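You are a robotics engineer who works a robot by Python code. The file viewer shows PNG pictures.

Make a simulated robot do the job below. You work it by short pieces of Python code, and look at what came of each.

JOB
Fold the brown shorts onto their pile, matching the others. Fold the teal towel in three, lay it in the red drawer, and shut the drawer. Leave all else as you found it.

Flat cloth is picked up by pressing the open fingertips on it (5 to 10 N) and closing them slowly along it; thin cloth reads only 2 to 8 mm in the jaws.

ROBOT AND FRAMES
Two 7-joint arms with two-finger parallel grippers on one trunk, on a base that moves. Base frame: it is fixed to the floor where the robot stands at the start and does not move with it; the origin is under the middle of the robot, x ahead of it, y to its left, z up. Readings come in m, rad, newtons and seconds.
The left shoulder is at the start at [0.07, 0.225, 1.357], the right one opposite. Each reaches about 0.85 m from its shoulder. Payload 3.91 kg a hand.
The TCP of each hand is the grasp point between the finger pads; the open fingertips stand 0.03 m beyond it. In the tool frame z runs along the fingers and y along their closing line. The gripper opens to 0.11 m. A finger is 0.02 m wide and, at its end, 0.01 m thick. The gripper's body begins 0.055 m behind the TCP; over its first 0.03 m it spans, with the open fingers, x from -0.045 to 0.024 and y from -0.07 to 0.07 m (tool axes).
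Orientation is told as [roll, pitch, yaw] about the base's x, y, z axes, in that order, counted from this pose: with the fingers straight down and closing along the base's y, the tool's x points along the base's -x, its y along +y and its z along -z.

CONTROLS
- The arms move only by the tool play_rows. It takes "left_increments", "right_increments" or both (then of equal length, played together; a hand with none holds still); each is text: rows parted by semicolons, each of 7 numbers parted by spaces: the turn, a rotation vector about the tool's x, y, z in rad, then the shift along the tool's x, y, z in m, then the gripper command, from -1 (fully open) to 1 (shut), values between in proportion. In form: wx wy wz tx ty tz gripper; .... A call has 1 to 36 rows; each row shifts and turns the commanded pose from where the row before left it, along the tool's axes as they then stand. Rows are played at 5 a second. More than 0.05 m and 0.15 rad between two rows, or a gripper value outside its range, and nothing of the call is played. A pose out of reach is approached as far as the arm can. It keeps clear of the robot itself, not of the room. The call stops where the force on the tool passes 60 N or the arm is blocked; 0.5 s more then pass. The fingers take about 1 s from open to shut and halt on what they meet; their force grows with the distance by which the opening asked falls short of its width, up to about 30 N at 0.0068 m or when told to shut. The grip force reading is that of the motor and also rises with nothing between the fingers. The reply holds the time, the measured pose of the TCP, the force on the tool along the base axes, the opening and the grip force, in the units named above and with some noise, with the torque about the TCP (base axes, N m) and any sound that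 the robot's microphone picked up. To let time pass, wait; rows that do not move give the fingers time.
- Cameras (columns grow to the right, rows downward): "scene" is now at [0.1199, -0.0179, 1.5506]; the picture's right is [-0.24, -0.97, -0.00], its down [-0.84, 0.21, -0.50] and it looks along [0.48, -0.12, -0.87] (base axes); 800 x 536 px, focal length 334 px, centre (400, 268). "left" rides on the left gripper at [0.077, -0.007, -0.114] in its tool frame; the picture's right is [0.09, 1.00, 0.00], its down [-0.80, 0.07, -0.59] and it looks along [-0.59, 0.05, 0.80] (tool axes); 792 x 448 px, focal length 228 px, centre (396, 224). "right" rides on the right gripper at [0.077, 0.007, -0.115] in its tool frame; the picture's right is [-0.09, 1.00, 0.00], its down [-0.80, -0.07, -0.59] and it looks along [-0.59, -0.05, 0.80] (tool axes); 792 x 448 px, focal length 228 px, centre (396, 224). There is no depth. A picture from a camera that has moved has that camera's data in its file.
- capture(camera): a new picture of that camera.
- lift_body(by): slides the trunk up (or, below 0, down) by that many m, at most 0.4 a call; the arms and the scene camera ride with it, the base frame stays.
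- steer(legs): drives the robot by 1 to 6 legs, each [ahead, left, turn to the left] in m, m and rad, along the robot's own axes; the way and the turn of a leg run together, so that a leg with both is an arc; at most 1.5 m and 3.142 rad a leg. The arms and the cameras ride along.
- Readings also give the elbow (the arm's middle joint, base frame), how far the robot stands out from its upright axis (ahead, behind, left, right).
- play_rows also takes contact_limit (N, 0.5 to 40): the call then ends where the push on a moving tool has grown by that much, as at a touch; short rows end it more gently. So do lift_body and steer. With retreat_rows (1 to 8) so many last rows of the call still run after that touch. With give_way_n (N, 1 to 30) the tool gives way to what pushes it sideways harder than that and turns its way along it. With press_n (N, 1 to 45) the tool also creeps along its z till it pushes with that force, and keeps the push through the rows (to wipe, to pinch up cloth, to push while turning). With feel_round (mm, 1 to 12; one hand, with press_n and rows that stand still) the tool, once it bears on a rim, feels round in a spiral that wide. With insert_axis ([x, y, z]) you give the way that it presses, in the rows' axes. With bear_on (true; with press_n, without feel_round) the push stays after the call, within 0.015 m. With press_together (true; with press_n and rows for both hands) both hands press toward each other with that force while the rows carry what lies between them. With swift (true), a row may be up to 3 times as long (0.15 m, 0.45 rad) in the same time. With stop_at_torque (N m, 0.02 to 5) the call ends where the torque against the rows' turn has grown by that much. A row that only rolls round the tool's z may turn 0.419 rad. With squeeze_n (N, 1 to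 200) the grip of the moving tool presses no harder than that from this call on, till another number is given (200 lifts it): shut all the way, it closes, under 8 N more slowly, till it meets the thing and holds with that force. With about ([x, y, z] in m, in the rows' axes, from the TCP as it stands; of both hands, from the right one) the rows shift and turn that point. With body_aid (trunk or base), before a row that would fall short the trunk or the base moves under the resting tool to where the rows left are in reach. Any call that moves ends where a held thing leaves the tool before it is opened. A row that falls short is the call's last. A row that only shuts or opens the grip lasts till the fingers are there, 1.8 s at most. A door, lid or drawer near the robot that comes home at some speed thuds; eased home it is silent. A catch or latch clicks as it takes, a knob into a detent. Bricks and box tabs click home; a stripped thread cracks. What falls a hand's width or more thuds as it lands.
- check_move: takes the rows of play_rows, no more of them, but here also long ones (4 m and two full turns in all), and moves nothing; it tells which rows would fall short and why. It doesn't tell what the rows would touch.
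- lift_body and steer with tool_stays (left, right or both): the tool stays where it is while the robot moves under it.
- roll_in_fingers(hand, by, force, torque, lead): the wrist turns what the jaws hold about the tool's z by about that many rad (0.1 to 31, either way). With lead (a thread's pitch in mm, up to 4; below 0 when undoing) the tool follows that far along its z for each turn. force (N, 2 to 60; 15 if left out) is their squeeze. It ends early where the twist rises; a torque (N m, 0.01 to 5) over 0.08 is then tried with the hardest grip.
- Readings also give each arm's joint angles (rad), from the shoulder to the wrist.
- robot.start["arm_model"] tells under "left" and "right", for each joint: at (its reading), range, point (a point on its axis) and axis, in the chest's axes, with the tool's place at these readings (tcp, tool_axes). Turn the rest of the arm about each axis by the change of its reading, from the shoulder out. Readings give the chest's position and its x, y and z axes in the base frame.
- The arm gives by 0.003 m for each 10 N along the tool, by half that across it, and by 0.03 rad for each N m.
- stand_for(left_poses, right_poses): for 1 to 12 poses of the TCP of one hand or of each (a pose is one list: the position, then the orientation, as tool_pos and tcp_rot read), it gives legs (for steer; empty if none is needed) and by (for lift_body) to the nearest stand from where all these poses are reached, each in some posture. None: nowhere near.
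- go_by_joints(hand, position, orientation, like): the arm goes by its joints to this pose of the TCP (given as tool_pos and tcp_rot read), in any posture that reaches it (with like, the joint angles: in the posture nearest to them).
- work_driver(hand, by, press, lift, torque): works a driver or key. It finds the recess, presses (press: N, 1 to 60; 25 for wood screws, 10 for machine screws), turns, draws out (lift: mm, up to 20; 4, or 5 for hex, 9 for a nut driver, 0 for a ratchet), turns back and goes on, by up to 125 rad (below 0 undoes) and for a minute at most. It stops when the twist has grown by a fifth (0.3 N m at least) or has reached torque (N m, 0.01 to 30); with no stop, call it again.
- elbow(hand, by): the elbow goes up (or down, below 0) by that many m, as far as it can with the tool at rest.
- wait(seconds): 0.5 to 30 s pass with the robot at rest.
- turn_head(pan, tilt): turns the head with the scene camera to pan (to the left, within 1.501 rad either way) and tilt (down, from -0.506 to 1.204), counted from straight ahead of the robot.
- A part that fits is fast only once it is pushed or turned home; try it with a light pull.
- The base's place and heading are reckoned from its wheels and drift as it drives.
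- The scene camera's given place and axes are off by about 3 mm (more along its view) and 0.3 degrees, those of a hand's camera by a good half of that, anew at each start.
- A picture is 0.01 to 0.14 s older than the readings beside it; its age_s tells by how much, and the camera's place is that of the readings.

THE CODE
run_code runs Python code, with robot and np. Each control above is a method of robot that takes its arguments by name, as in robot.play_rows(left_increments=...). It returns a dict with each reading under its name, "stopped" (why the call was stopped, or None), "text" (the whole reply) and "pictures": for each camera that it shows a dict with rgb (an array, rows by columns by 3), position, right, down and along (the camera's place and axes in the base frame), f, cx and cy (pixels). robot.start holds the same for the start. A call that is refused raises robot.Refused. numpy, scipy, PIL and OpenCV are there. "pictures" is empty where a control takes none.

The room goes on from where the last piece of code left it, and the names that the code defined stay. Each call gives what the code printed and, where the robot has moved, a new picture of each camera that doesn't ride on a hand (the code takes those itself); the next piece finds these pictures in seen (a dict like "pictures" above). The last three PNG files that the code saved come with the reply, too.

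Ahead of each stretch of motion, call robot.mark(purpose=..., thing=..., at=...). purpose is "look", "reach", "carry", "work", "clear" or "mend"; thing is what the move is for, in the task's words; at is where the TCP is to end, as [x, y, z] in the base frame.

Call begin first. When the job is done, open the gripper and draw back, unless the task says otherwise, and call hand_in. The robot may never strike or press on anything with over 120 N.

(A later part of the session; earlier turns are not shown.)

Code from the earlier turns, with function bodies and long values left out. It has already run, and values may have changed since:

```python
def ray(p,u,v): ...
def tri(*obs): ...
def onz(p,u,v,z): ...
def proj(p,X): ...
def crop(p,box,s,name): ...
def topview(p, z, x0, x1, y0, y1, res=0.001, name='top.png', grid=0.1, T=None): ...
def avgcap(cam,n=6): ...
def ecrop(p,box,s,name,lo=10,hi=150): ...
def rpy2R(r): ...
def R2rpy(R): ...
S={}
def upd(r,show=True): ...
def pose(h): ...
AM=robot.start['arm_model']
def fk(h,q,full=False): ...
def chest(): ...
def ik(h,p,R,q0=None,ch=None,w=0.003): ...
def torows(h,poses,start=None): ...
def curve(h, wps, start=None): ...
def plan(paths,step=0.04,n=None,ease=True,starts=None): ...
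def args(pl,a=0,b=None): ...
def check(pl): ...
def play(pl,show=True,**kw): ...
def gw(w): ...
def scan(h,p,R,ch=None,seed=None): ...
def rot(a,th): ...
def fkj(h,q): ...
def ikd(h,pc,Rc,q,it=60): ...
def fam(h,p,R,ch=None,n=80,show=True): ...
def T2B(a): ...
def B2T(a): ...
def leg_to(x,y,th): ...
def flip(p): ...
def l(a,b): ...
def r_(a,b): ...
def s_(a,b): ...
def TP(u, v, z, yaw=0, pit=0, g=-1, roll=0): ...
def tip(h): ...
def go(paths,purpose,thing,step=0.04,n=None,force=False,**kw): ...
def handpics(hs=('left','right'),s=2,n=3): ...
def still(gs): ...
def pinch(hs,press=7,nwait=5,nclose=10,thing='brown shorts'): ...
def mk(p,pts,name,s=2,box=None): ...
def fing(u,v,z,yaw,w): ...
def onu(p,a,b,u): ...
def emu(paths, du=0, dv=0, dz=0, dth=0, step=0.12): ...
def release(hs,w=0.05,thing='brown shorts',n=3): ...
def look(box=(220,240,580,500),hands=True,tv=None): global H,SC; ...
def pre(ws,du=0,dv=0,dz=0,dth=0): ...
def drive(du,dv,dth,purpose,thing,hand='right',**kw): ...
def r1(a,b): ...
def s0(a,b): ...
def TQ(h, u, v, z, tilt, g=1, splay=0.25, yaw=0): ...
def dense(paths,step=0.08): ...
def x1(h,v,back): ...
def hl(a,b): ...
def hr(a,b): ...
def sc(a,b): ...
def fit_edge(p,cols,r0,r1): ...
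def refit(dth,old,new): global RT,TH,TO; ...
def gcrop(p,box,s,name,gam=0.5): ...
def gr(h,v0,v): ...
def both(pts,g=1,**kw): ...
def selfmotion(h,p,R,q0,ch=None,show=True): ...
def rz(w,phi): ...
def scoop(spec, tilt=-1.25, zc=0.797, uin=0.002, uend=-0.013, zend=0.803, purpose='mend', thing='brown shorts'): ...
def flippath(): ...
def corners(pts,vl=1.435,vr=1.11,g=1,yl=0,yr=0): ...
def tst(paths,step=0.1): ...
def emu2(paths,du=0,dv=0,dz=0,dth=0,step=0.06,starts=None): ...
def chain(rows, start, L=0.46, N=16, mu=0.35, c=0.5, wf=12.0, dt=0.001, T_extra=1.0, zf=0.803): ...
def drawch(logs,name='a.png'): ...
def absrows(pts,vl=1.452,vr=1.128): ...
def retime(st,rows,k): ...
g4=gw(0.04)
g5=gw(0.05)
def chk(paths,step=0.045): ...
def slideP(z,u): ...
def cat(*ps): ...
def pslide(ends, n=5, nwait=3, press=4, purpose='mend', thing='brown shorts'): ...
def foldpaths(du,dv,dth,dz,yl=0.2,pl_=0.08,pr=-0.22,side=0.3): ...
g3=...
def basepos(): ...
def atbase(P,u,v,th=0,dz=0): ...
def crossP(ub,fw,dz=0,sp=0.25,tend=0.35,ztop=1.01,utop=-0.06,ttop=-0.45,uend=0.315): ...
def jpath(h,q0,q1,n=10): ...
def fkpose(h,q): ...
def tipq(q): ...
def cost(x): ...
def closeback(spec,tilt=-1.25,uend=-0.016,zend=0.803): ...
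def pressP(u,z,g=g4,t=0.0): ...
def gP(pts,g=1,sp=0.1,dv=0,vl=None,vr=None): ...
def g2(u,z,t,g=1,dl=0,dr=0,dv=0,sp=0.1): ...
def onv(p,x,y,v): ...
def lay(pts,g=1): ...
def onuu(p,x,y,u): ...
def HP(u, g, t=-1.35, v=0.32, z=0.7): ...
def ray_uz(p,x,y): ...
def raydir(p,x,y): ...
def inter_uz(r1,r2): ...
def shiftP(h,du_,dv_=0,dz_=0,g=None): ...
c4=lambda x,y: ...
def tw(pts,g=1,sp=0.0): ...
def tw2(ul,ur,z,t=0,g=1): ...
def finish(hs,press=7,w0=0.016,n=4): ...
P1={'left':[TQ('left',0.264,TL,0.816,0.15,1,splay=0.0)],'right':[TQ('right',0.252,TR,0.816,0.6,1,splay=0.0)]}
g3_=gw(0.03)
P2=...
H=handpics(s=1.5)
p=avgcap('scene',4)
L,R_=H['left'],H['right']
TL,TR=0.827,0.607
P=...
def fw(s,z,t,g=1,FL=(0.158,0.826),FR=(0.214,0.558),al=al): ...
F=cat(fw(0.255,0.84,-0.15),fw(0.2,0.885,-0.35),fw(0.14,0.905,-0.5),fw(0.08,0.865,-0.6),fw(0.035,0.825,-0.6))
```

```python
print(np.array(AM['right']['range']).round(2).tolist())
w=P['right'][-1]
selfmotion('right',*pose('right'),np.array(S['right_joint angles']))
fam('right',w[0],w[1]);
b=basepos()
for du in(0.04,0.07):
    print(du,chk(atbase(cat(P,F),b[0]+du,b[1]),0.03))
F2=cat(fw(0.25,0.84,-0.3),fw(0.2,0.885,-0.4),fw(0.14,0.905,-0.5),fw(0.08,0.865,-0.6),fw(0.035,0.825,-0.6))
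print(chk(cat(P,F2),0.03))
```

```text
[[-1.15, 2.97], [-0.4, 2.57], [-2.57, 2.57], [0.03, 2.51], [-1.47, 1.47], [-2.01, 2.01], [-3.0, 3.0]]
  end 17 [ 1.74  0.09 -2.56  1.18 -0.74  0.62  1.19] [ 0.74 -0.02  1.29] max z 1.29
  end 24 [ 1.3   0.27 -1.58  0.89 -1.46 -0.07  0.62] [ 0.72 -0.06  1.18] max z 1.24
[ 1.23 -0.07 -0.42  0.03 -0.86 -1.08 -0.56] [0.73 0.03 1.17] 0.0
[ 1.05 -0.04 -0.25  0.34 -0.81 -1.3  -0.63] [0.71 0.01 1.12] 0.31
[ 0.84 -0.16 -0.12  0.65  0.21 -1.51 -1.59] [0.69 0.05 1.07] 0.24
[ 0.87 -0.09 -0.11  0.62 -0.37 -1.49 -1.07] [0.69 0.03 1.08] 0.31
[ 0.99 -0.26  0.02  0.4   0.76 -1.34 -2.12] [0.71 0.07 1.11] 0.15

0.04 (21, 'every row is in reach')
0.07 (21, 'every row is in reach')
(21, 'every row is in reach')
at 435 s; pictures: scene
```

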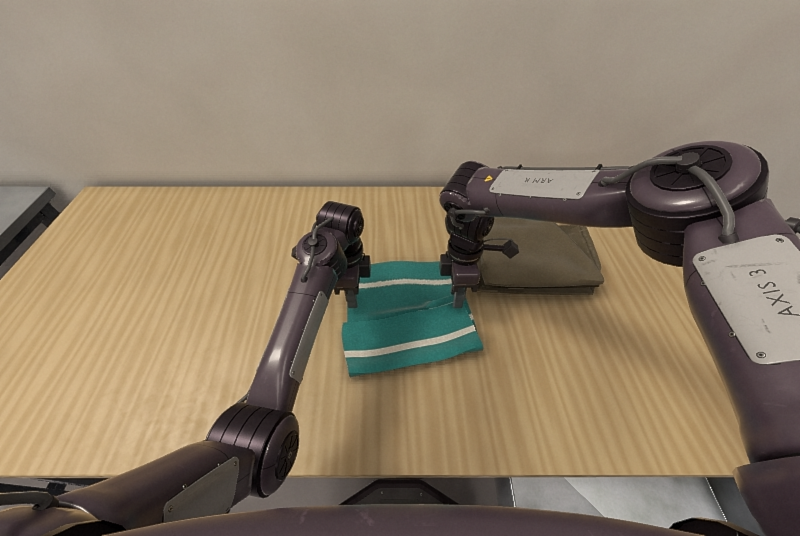

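```python
P0={'left':[TQ('left',0.338,TL,0.833,0.08,gw(0.035),splay=0.0),TQ('left',0.36,TL,0.85,0.0,g5,splay=0.0)],
   'right':[TQ('right',0.335,0.598,0.84,0.12,gw(0.035),splay=0.0),TQ('right',0.36,TR,0.855,0.0,g5,splay=0.0)]}
r=go(P0,'reach','teal towel',step=0.03,show=False)
drive(0.065,0,0,'reach','teal towel')
H=handpics(s=1.5)
p=avgcap('scene',4)
topview(p,0.803,0.05,0.55,0.5,0.95,res=0.0005,name='top.png',grid=0.05,T=T2B);
print(tip('left'),tip('right'))
```

```text
CHECK 5 rows: every row is in reach
t 437.8 stopped None
  left [1.0525, 0.269, 0.8801] [-0.005, 0.004, -1.731] F [-0.8, -0.1, 1.0] w 0.0505 gf 0.0 q [0.466, -0.133, -0.169, 1.351, -0.168, -1.838, -1.192] elb [0.724, 0.408, 0.999]
  right [1.0168, 0.0519, 0.8848] [0.002, 0.0, 1.407] F [-0.4, -1.8, -1.3] w 0.0502 gf 0.1 q [1.676, 0.271, -2.152, 1.227, -1.073, 0.271, 0.993] elb [0.786, -0.08, 1.275]
base [-0.146  0.73   0.   ] -0.005
[0.42359981 0.82692297 0.85010061] [0.42331164 0.60678792 0.85480006]
at 438 s; pictures: scene, left.png, right.png, top.png
```

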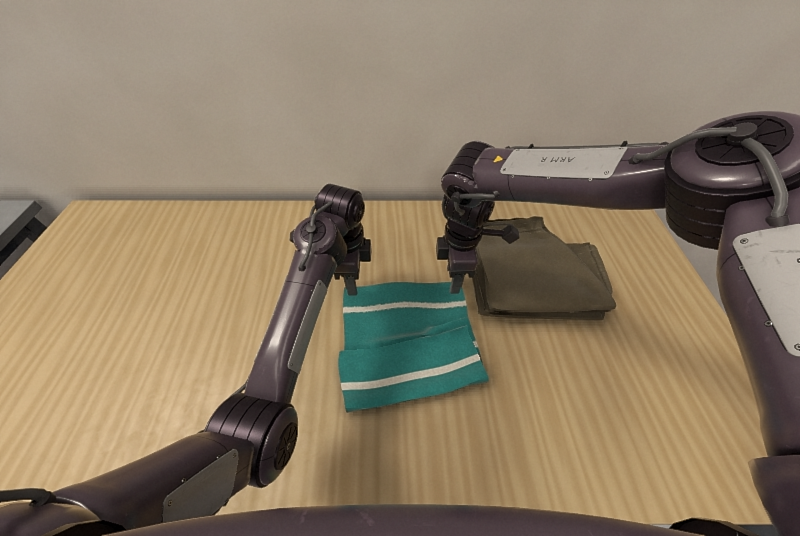

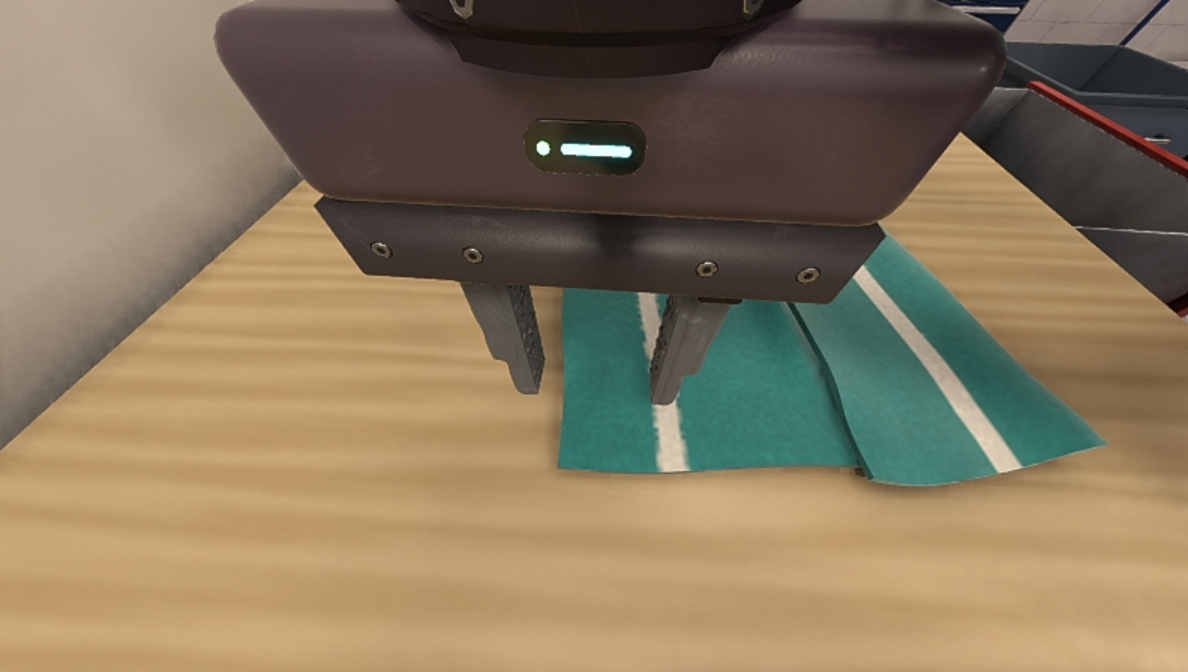

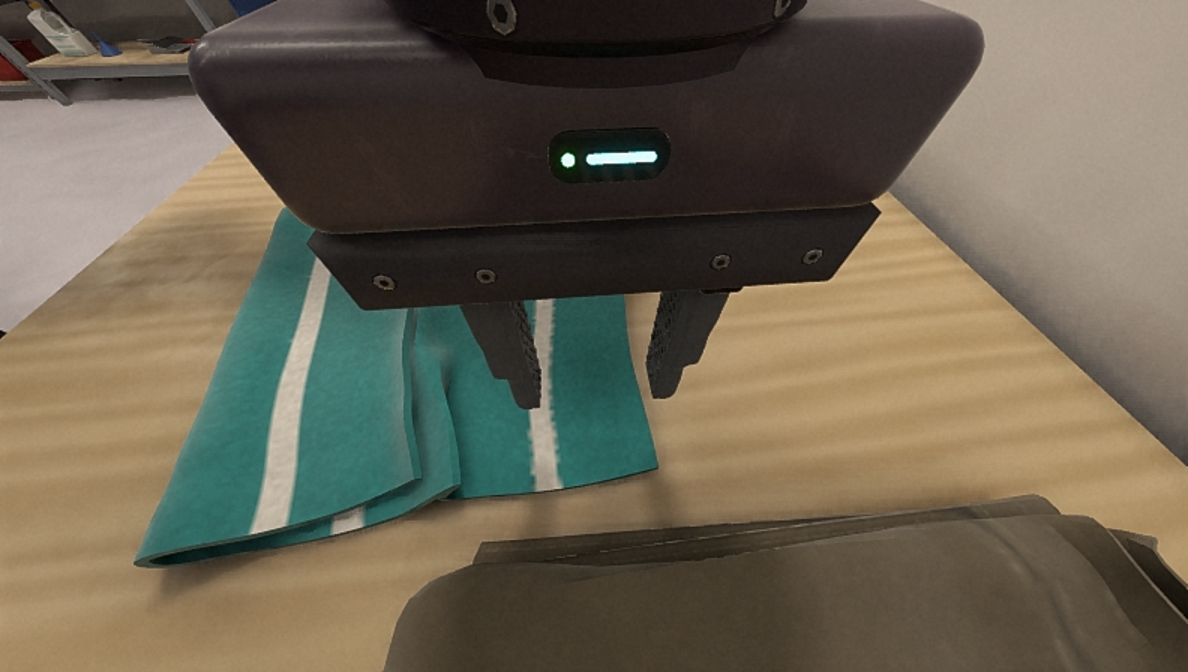

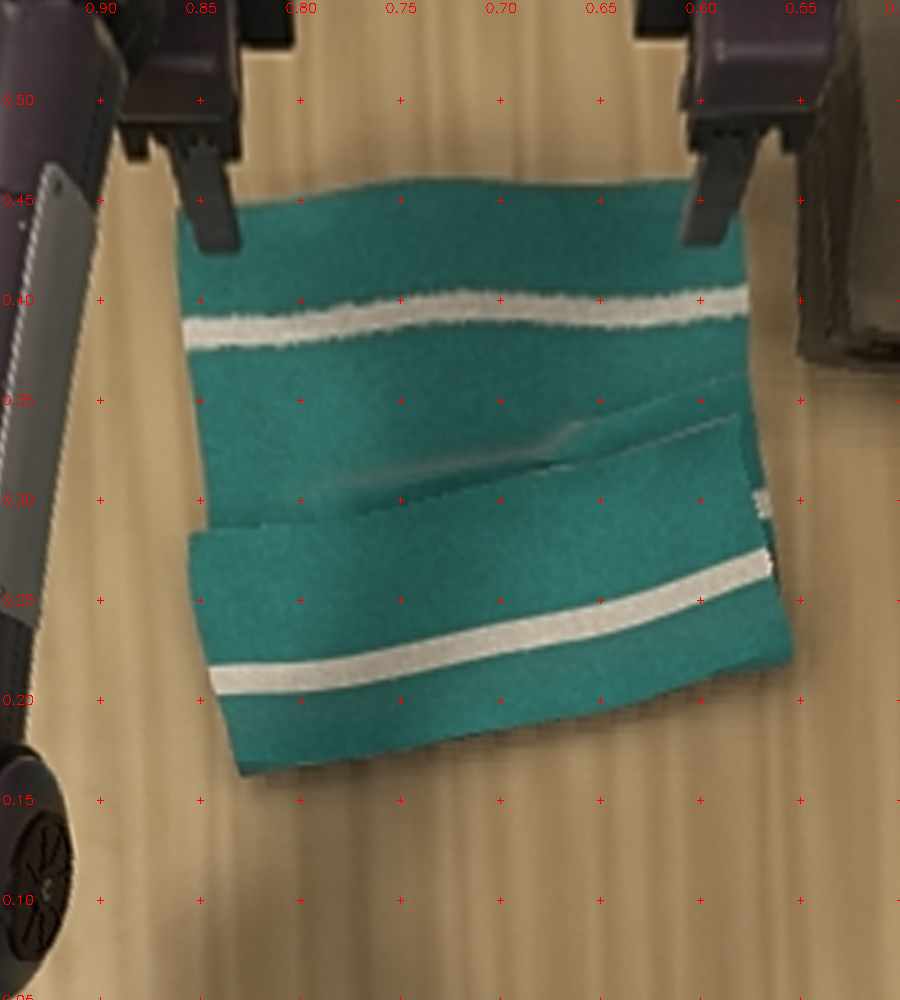

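```python
L,R_=H['left'],H['right']
for n,pp,xy,z in [('L far corner',L,(559,467),0.803),('L in',L,(563,400),0.803),('R far corner',R_,(657,467),0.803),('R in',R_,(647,400),0.803)]:
    print(n,B2T(onz(pp,xy[0]/1.5,xy[1]/1.5,z)).round(3))
TL,TR=0.828,0.607
P={'left':[TQ('left',0.434,TL,0.825,0.0,g5,splay=0.0),TQ('left',0.435,TL,0.809,0.0,g5,splay=0.0)],
   'right':[TQ('right',0.445,TR,0.828,0.0,g5,splay=0.0),TQ('right',0.448,TR,0.809,0.0,g5,splay=0.0)]}
r=go(P,'reach','teal towel',step=0.02,show=False)
r=pinch(['left','right'],press=7,thing='teal towel')
H=handpics(s=1.5)
```

```text
L far corner [0.439 0.853 0.803]
L in [0.443 0.814 0.803]
R far corner [0.456 0.582 0.803]
R in [0.458 0.623 0.803]
CHECK 5 rows: every row is in reach
t 450.6 stopped None
  left [1.0631, 0.2676, 0.8341] [0.005, -0.002, -1.731] F [-3.0, -0.6, 8.3] w 0.0043 gf 29.9 q [0.485, -0.117, -0.175, 1.196, -0.175, -1.688, -1.183] elb [0.73, 0.412, 1.001]
  right [1.0421, 0.0498, 0.8365] [-0.003, -0.007, 1.412] F [-1.0, 1.2, 6.6] w 0.0064 gf 13.1 q [1.539, 0.154, -2.196, 0.951, -1.011, 0.323, 0.894] elb [0.797, -0.047, 1.234]
  ["left joints allow a turn about the tool's z of: [2.967, -3.142]", "right joints allow a turn about the tool's z of: [2.618, -4.189]"]
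left tip [0.4346 0.8271 0.8041]
right tip [0.4488 0.609  0.8065]
at 451 s; pictures: scene, left.png, right.png
```

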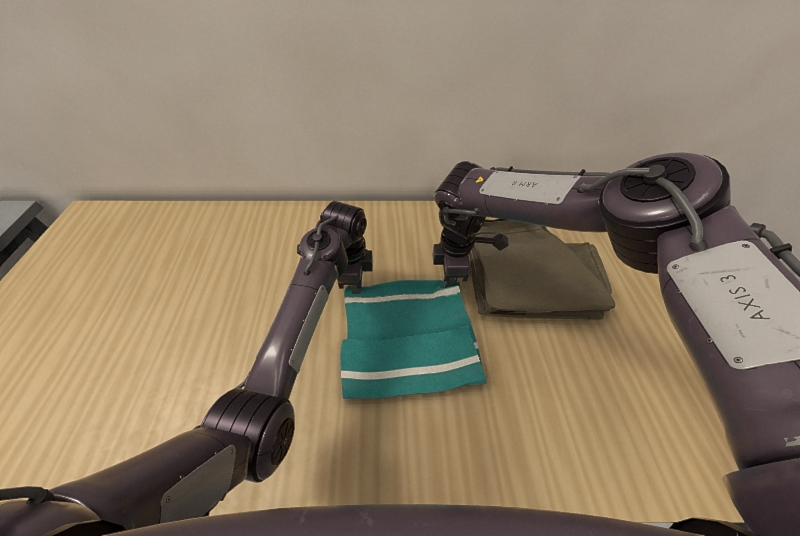

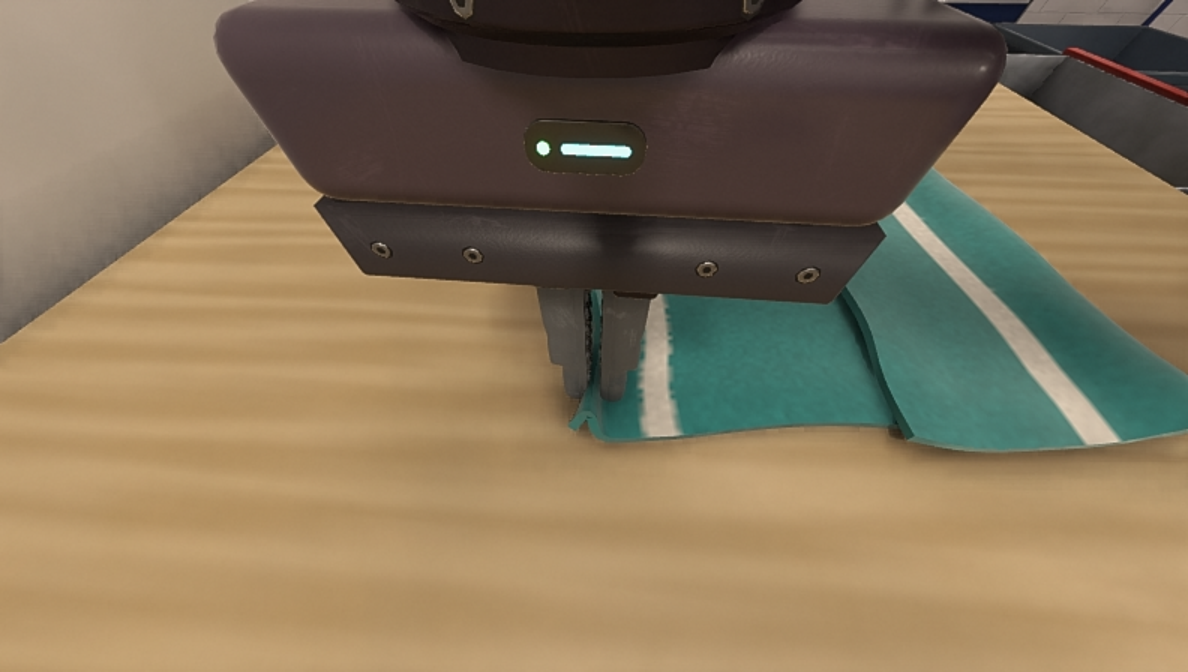

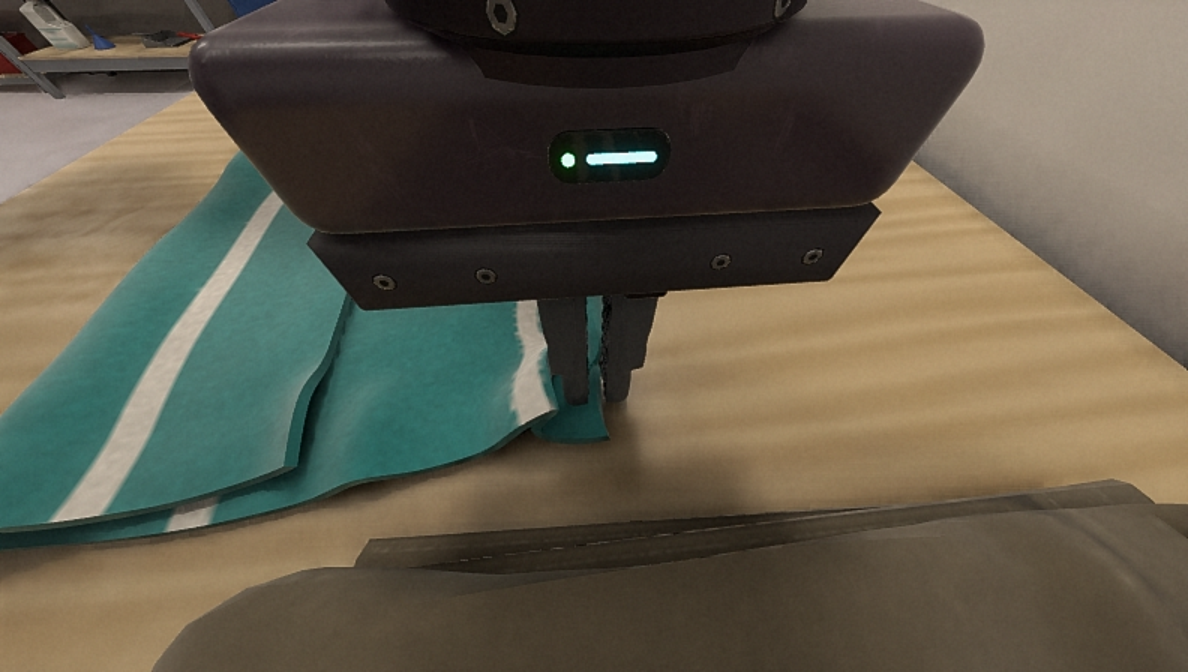

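```python
H=handpics(s=1.5,n=6)
ecrop(H['right'],(290,180,450,320),7,'rc.png',5,170)
p=avgcap('scene',6)
ecrop(p,(320,250,500,410),6,'tw.png',10,220)
topview(p,0.803,0.05,0.55,0.5,0.95,res=0.0005,name='top.png',grid=0.05,T=T2B);
r=robot.capture(camera='right');print(r.get('right_grip_width'),r.get('right_grasp_force'))
```

```text
None None
at 451 s; pictures: rc.png, tw.png, top.png
```

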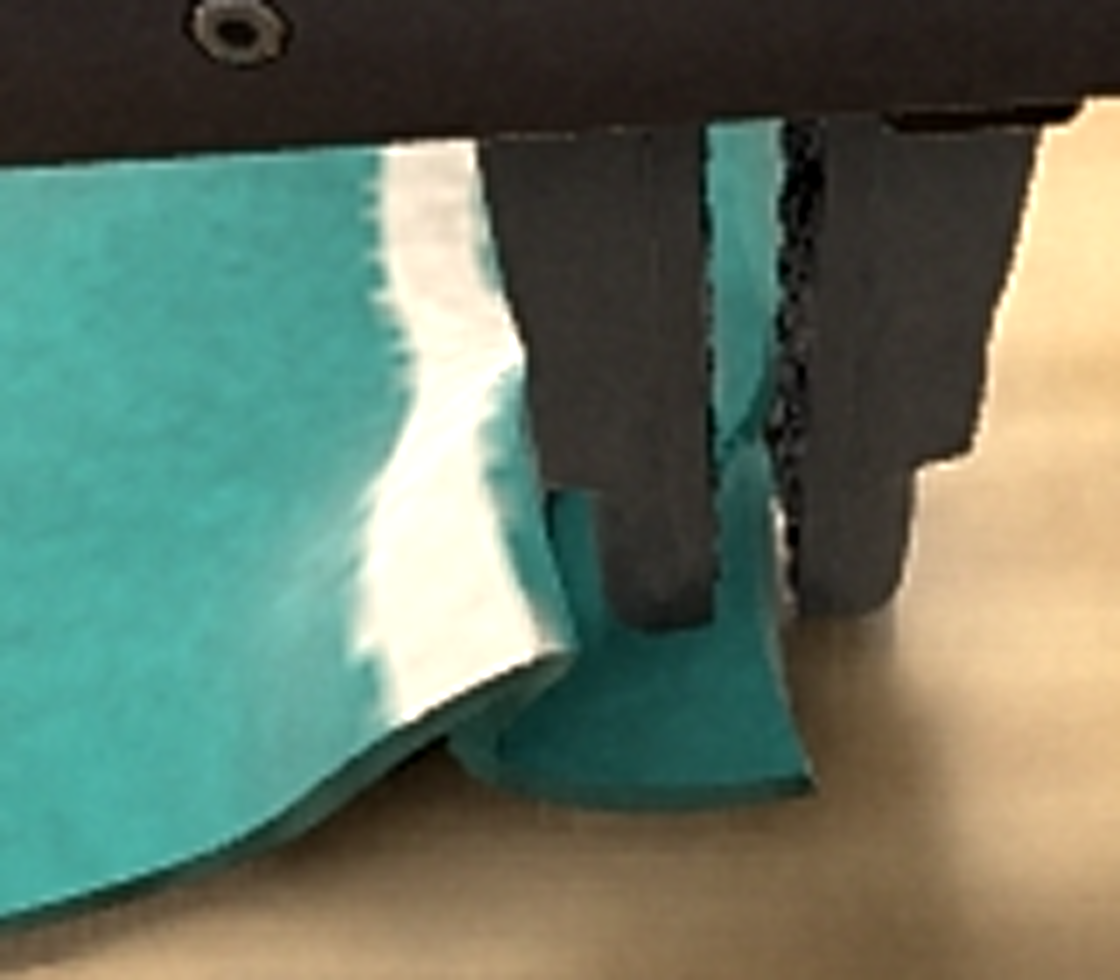

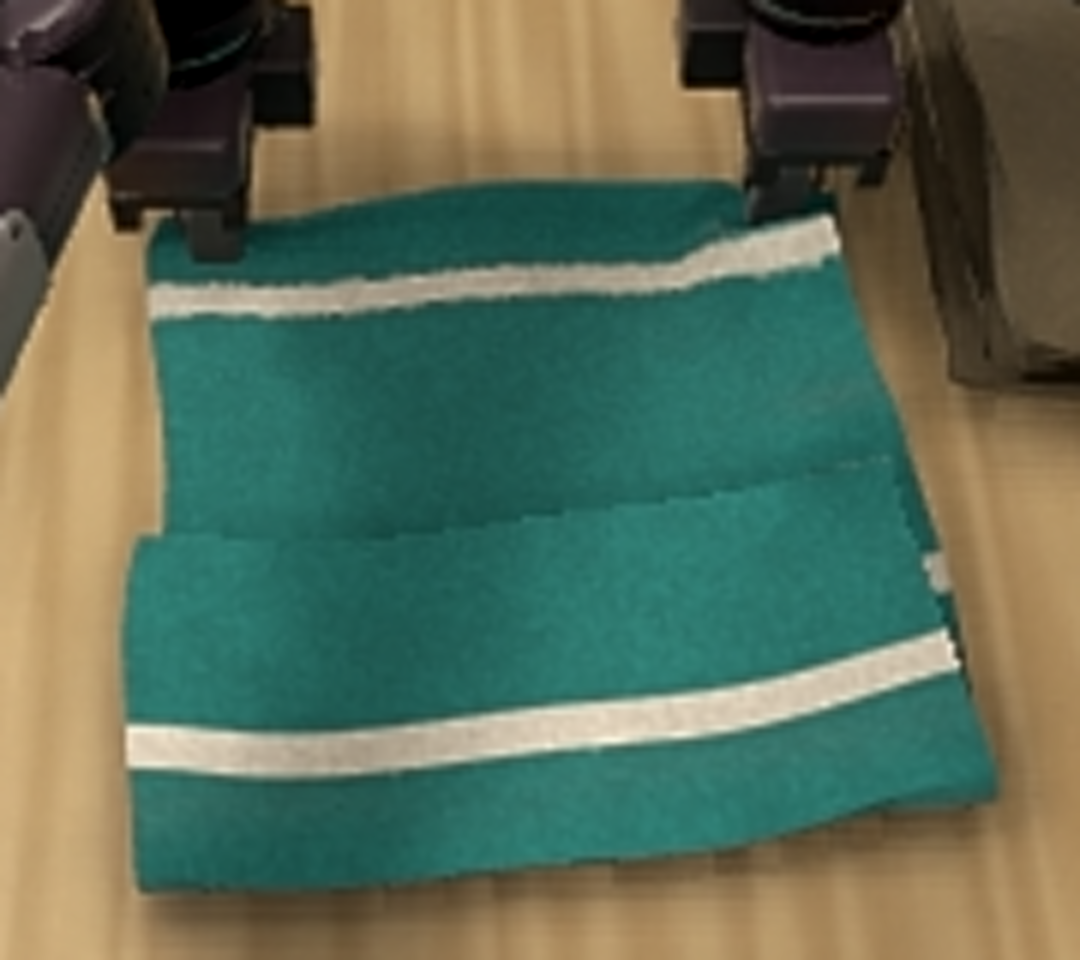

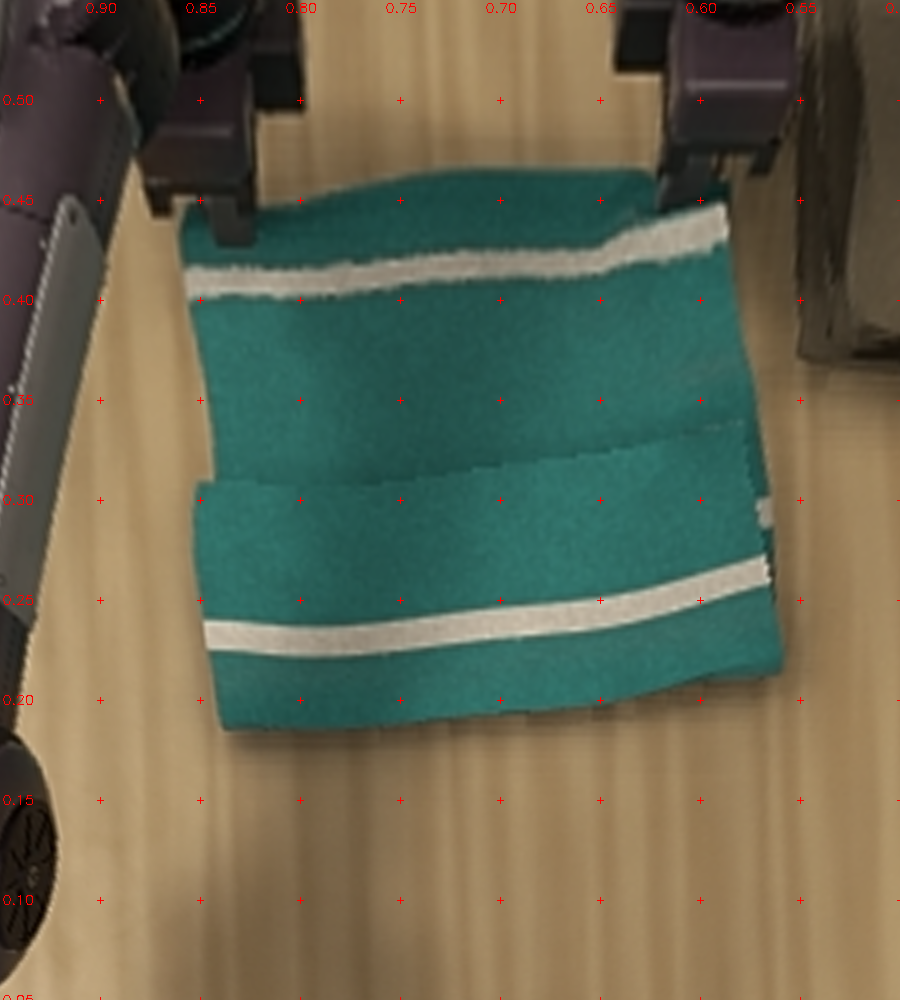

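```python
r=pslide({'right':(0.028,0.005)},n=5,nwait=2,press=7,purpose='mend',thing='teal towel')
H=handpics(s=1.5,n=4)
ecrop(H['right'],(290,180,450,320),7,'rc.png',5,170)
p=avgcap('scene',4)
topview(p,0.803,0.05,0.55,0.5,0.95,res=0.0005,name='top.png',grid=0.05,T=T2B);
```

```text
t 452.4 stopped None
  left [1.0631, 0.2676, 0.8341] [0.005, -0.002, -1.731] F [-2.9, -1.0, 7.3] w 0.0043 gf 29.7 q [0.487, -0.117, -0.175, 1.194, -0.175, -1.686, -1.183] elb [0.73, 0.412, 1.001]
  right [1.0691, 0.0494, 0.8364] [0.003, -0.005, 1.414] F [-3.7, 0.6, 8.1] w 0.0067 gf 15.0 q [1.492, 0.023, -2.257, 0.691, -1.025, 0.456, 0.817] elb [0.803, -0.01, 1.219]
  ["right joints allow a turn about the tool's z of: [2.793, -4.014]"]
right tip [0.4753 0.6129 0.8064]
at 452 s; pictures: scene, right.png, rc.png, top.png
```

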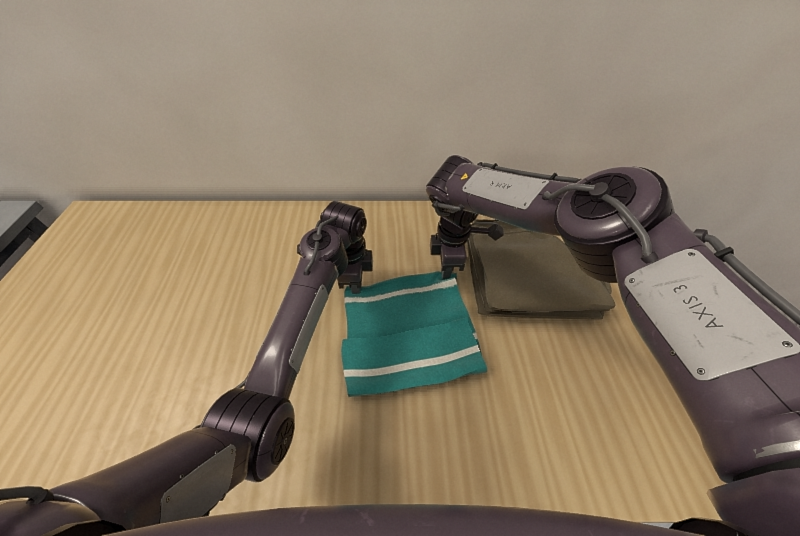

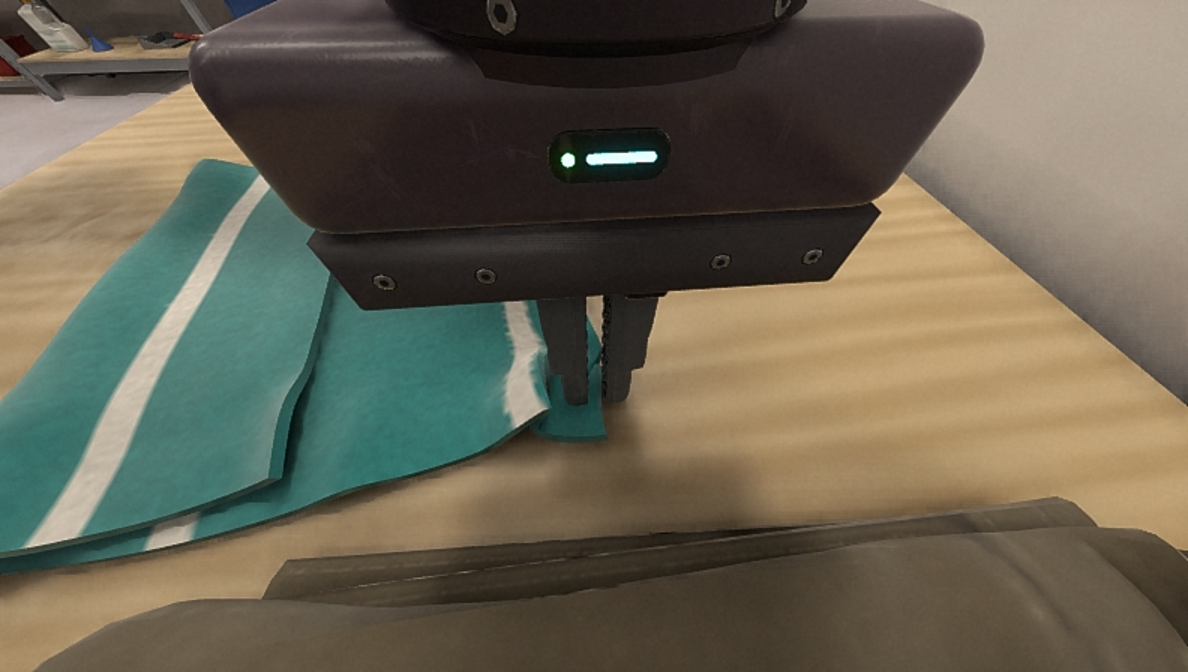

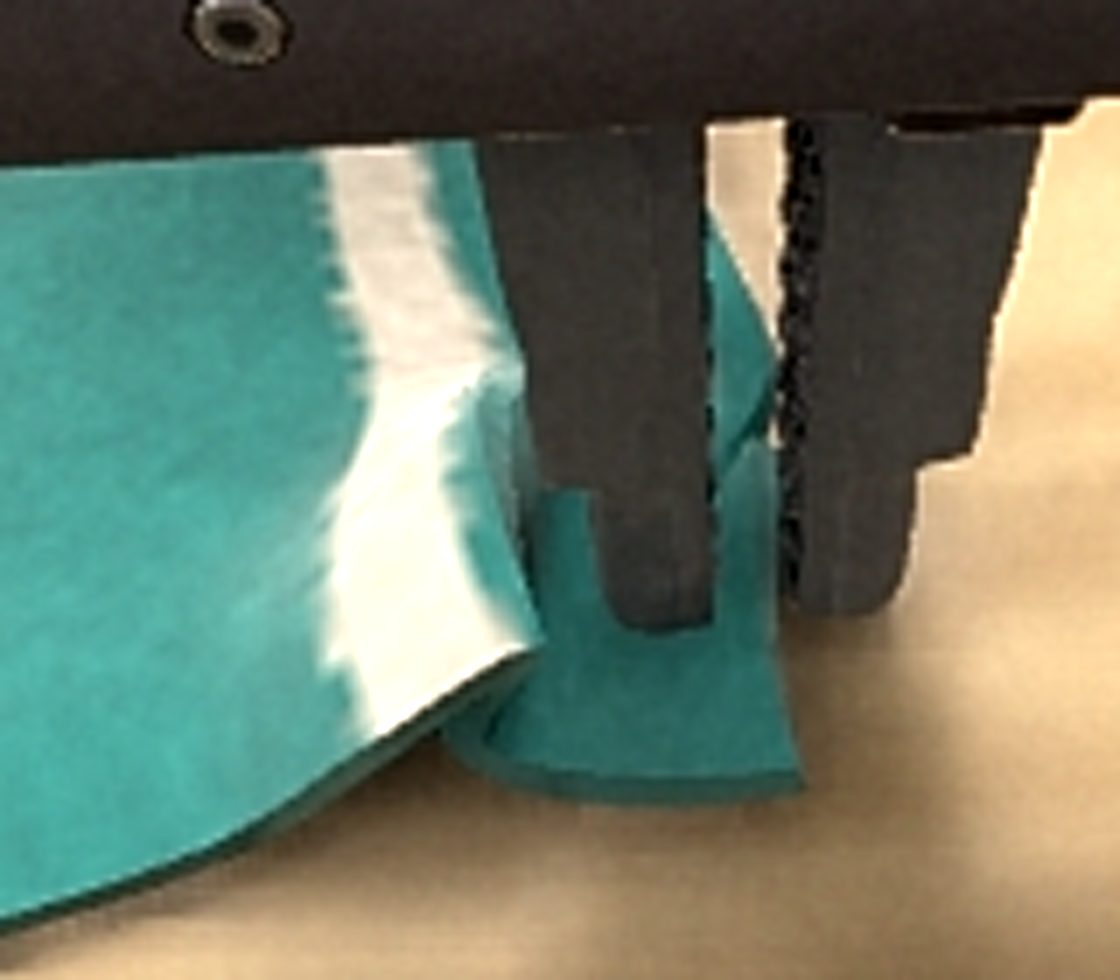

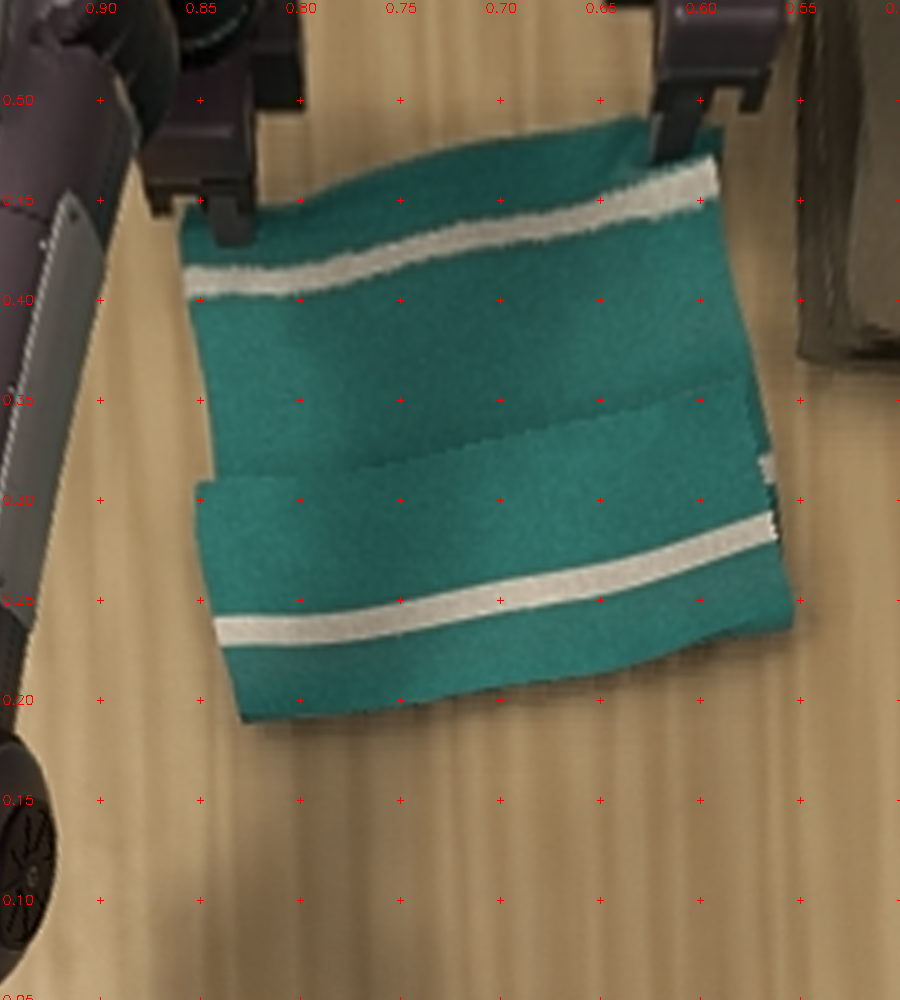

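```python
robot.mark(purpose='reach',thing='teal towel',at=[float(x) for x in pose('right')[0]])
r=finish(['right'])
H=handpics(('right',),s=1.5,n=4)
ecrop(H['right'],(290,180,450,320),7,'rc.png',5,170)
```

```text
t 459.3 stopped None
  left [1.0634, 0.2675, 0.834] [0.007, -0.002, -1.731] F [-2.3, -0.9, 7.4] w 0.0043 gf 30.4 q [0.485, -0.117, -0.175, 1.196, -0.175, -1.686, -1.183] elb [0.73, 0.412, 1.001]
  right [1.0699, 0.0491, 0.8338] [-0.005, -0.005, 1.407] F [-0.2, -0.4, 7.4] w 0.0043 gf 3.9 q [1.487, 0.03, -2.246, 0.698, -1.021, 0.436, 0.822] elb [0.803, -0.011, 1.218]
  ["right joints allow a turn about the tool's z of: [2.793, -4.014]"]
right [0.4764 0.6127 0.8038]
at 459 s; pictures: scene, right.png, rc.png
```

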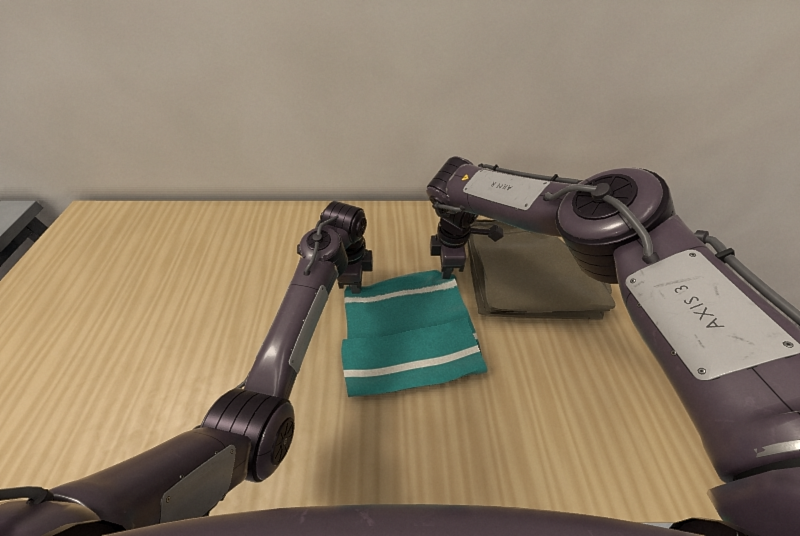

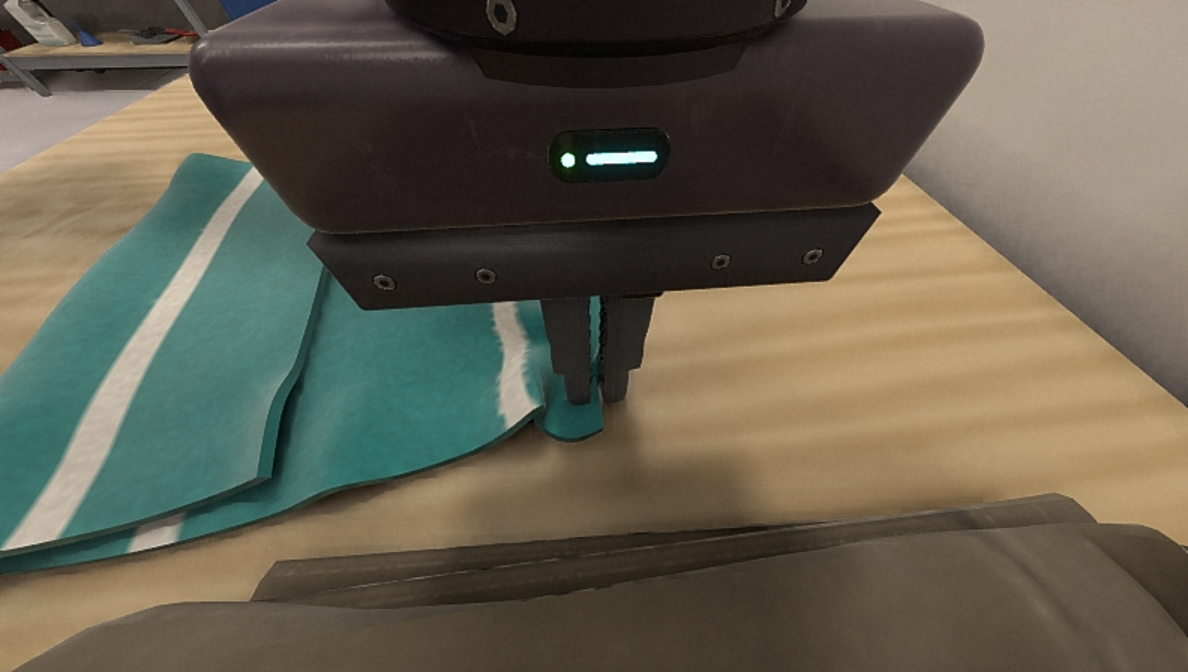

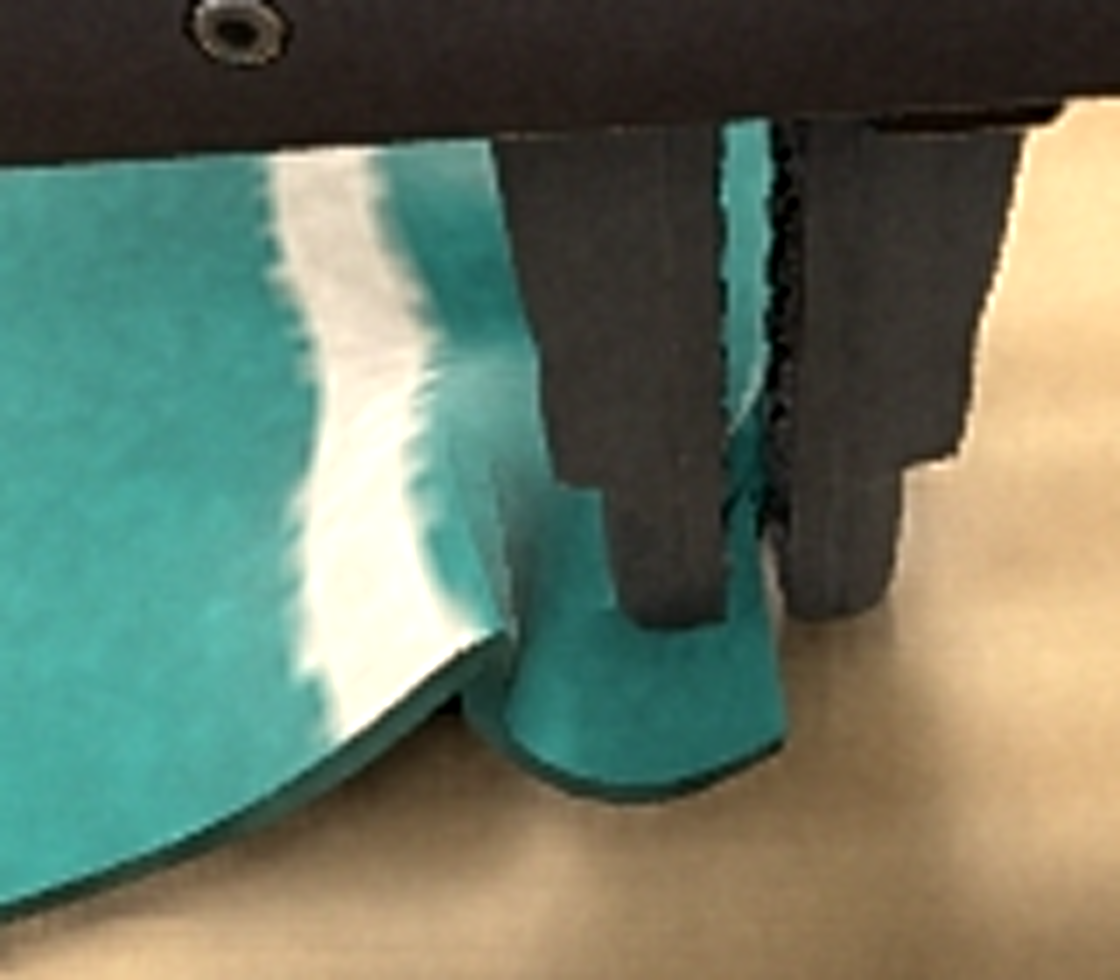

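```python
r=upd(robot.play_rows(right_increments=still([1,1])))
```

```text
t 459.8 stopped None
  left [1.0634, 0.2675, 0.834] [0.007, -0.002, -1.731] F [-2.5, -0.9, 7.6] w 0.0043 gf 30.5 q [0.485, -0.117, -0.175, 1.196, -0.175, -1.686, -1.183] elb [0.73, 0.412, 1.001]
  right [1.0699, 0.0491, 0.8338] [-0.005, -0.005, 1.407] F [-0.4, -0.2, 7.7] w 0.0046 gf 4.1 q [1.487, 0.03, -2.246, 0.696, -1.021, 0.436, 0.822] elb [0.803, -0.011, 1.218]
  ["right joints allow a turn about the tool's z of: [2.793, -4.014]"]
at 460 s; pictures: scene
```

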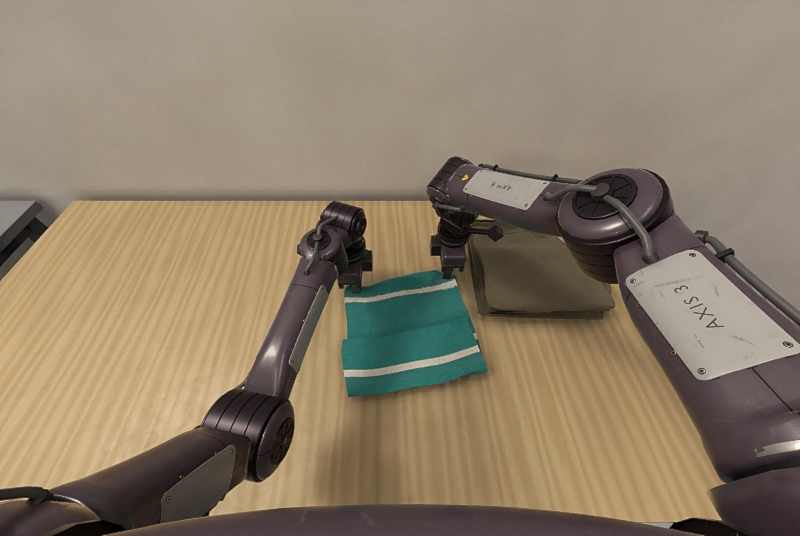

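```python
r=upd(robot.play_rows(right_increments=still([gw(0.013),1,1])))
H=handpics(('right',),s=1.5,n=4)
ecrop(H['right'],(290,180,450,320),7,'rc.png',5,170)
```

```text
t 471.1 stopped None
  left [1.0635, 0.2674, 0.8339] [0.005, -0.002, -1.731] F [-3.1, -0.4, 8.0] w 0.0043 gf 29.7 q [0.483, -0.117, -0.175, 1.199, -0.175, -1.688, -1.183] elb [0.73, 0.412, 1.001]
  right [1.0709, 0.0496, 0.8351] [-0.002, -0.005, 1.408] F [-0.8, -1.8, 1.2] w 0.0038 gf 3.5 q [1.489, 0.024, -2.246, 0.693, -1.026, 0.442, 0.819] elb [0.803, -0.01, 1.218]
  ["right joints allow a turn about the tool's z of: [2.793, -4.014]"]
at 471 s; pictures: scene, right.png, rc.png
```

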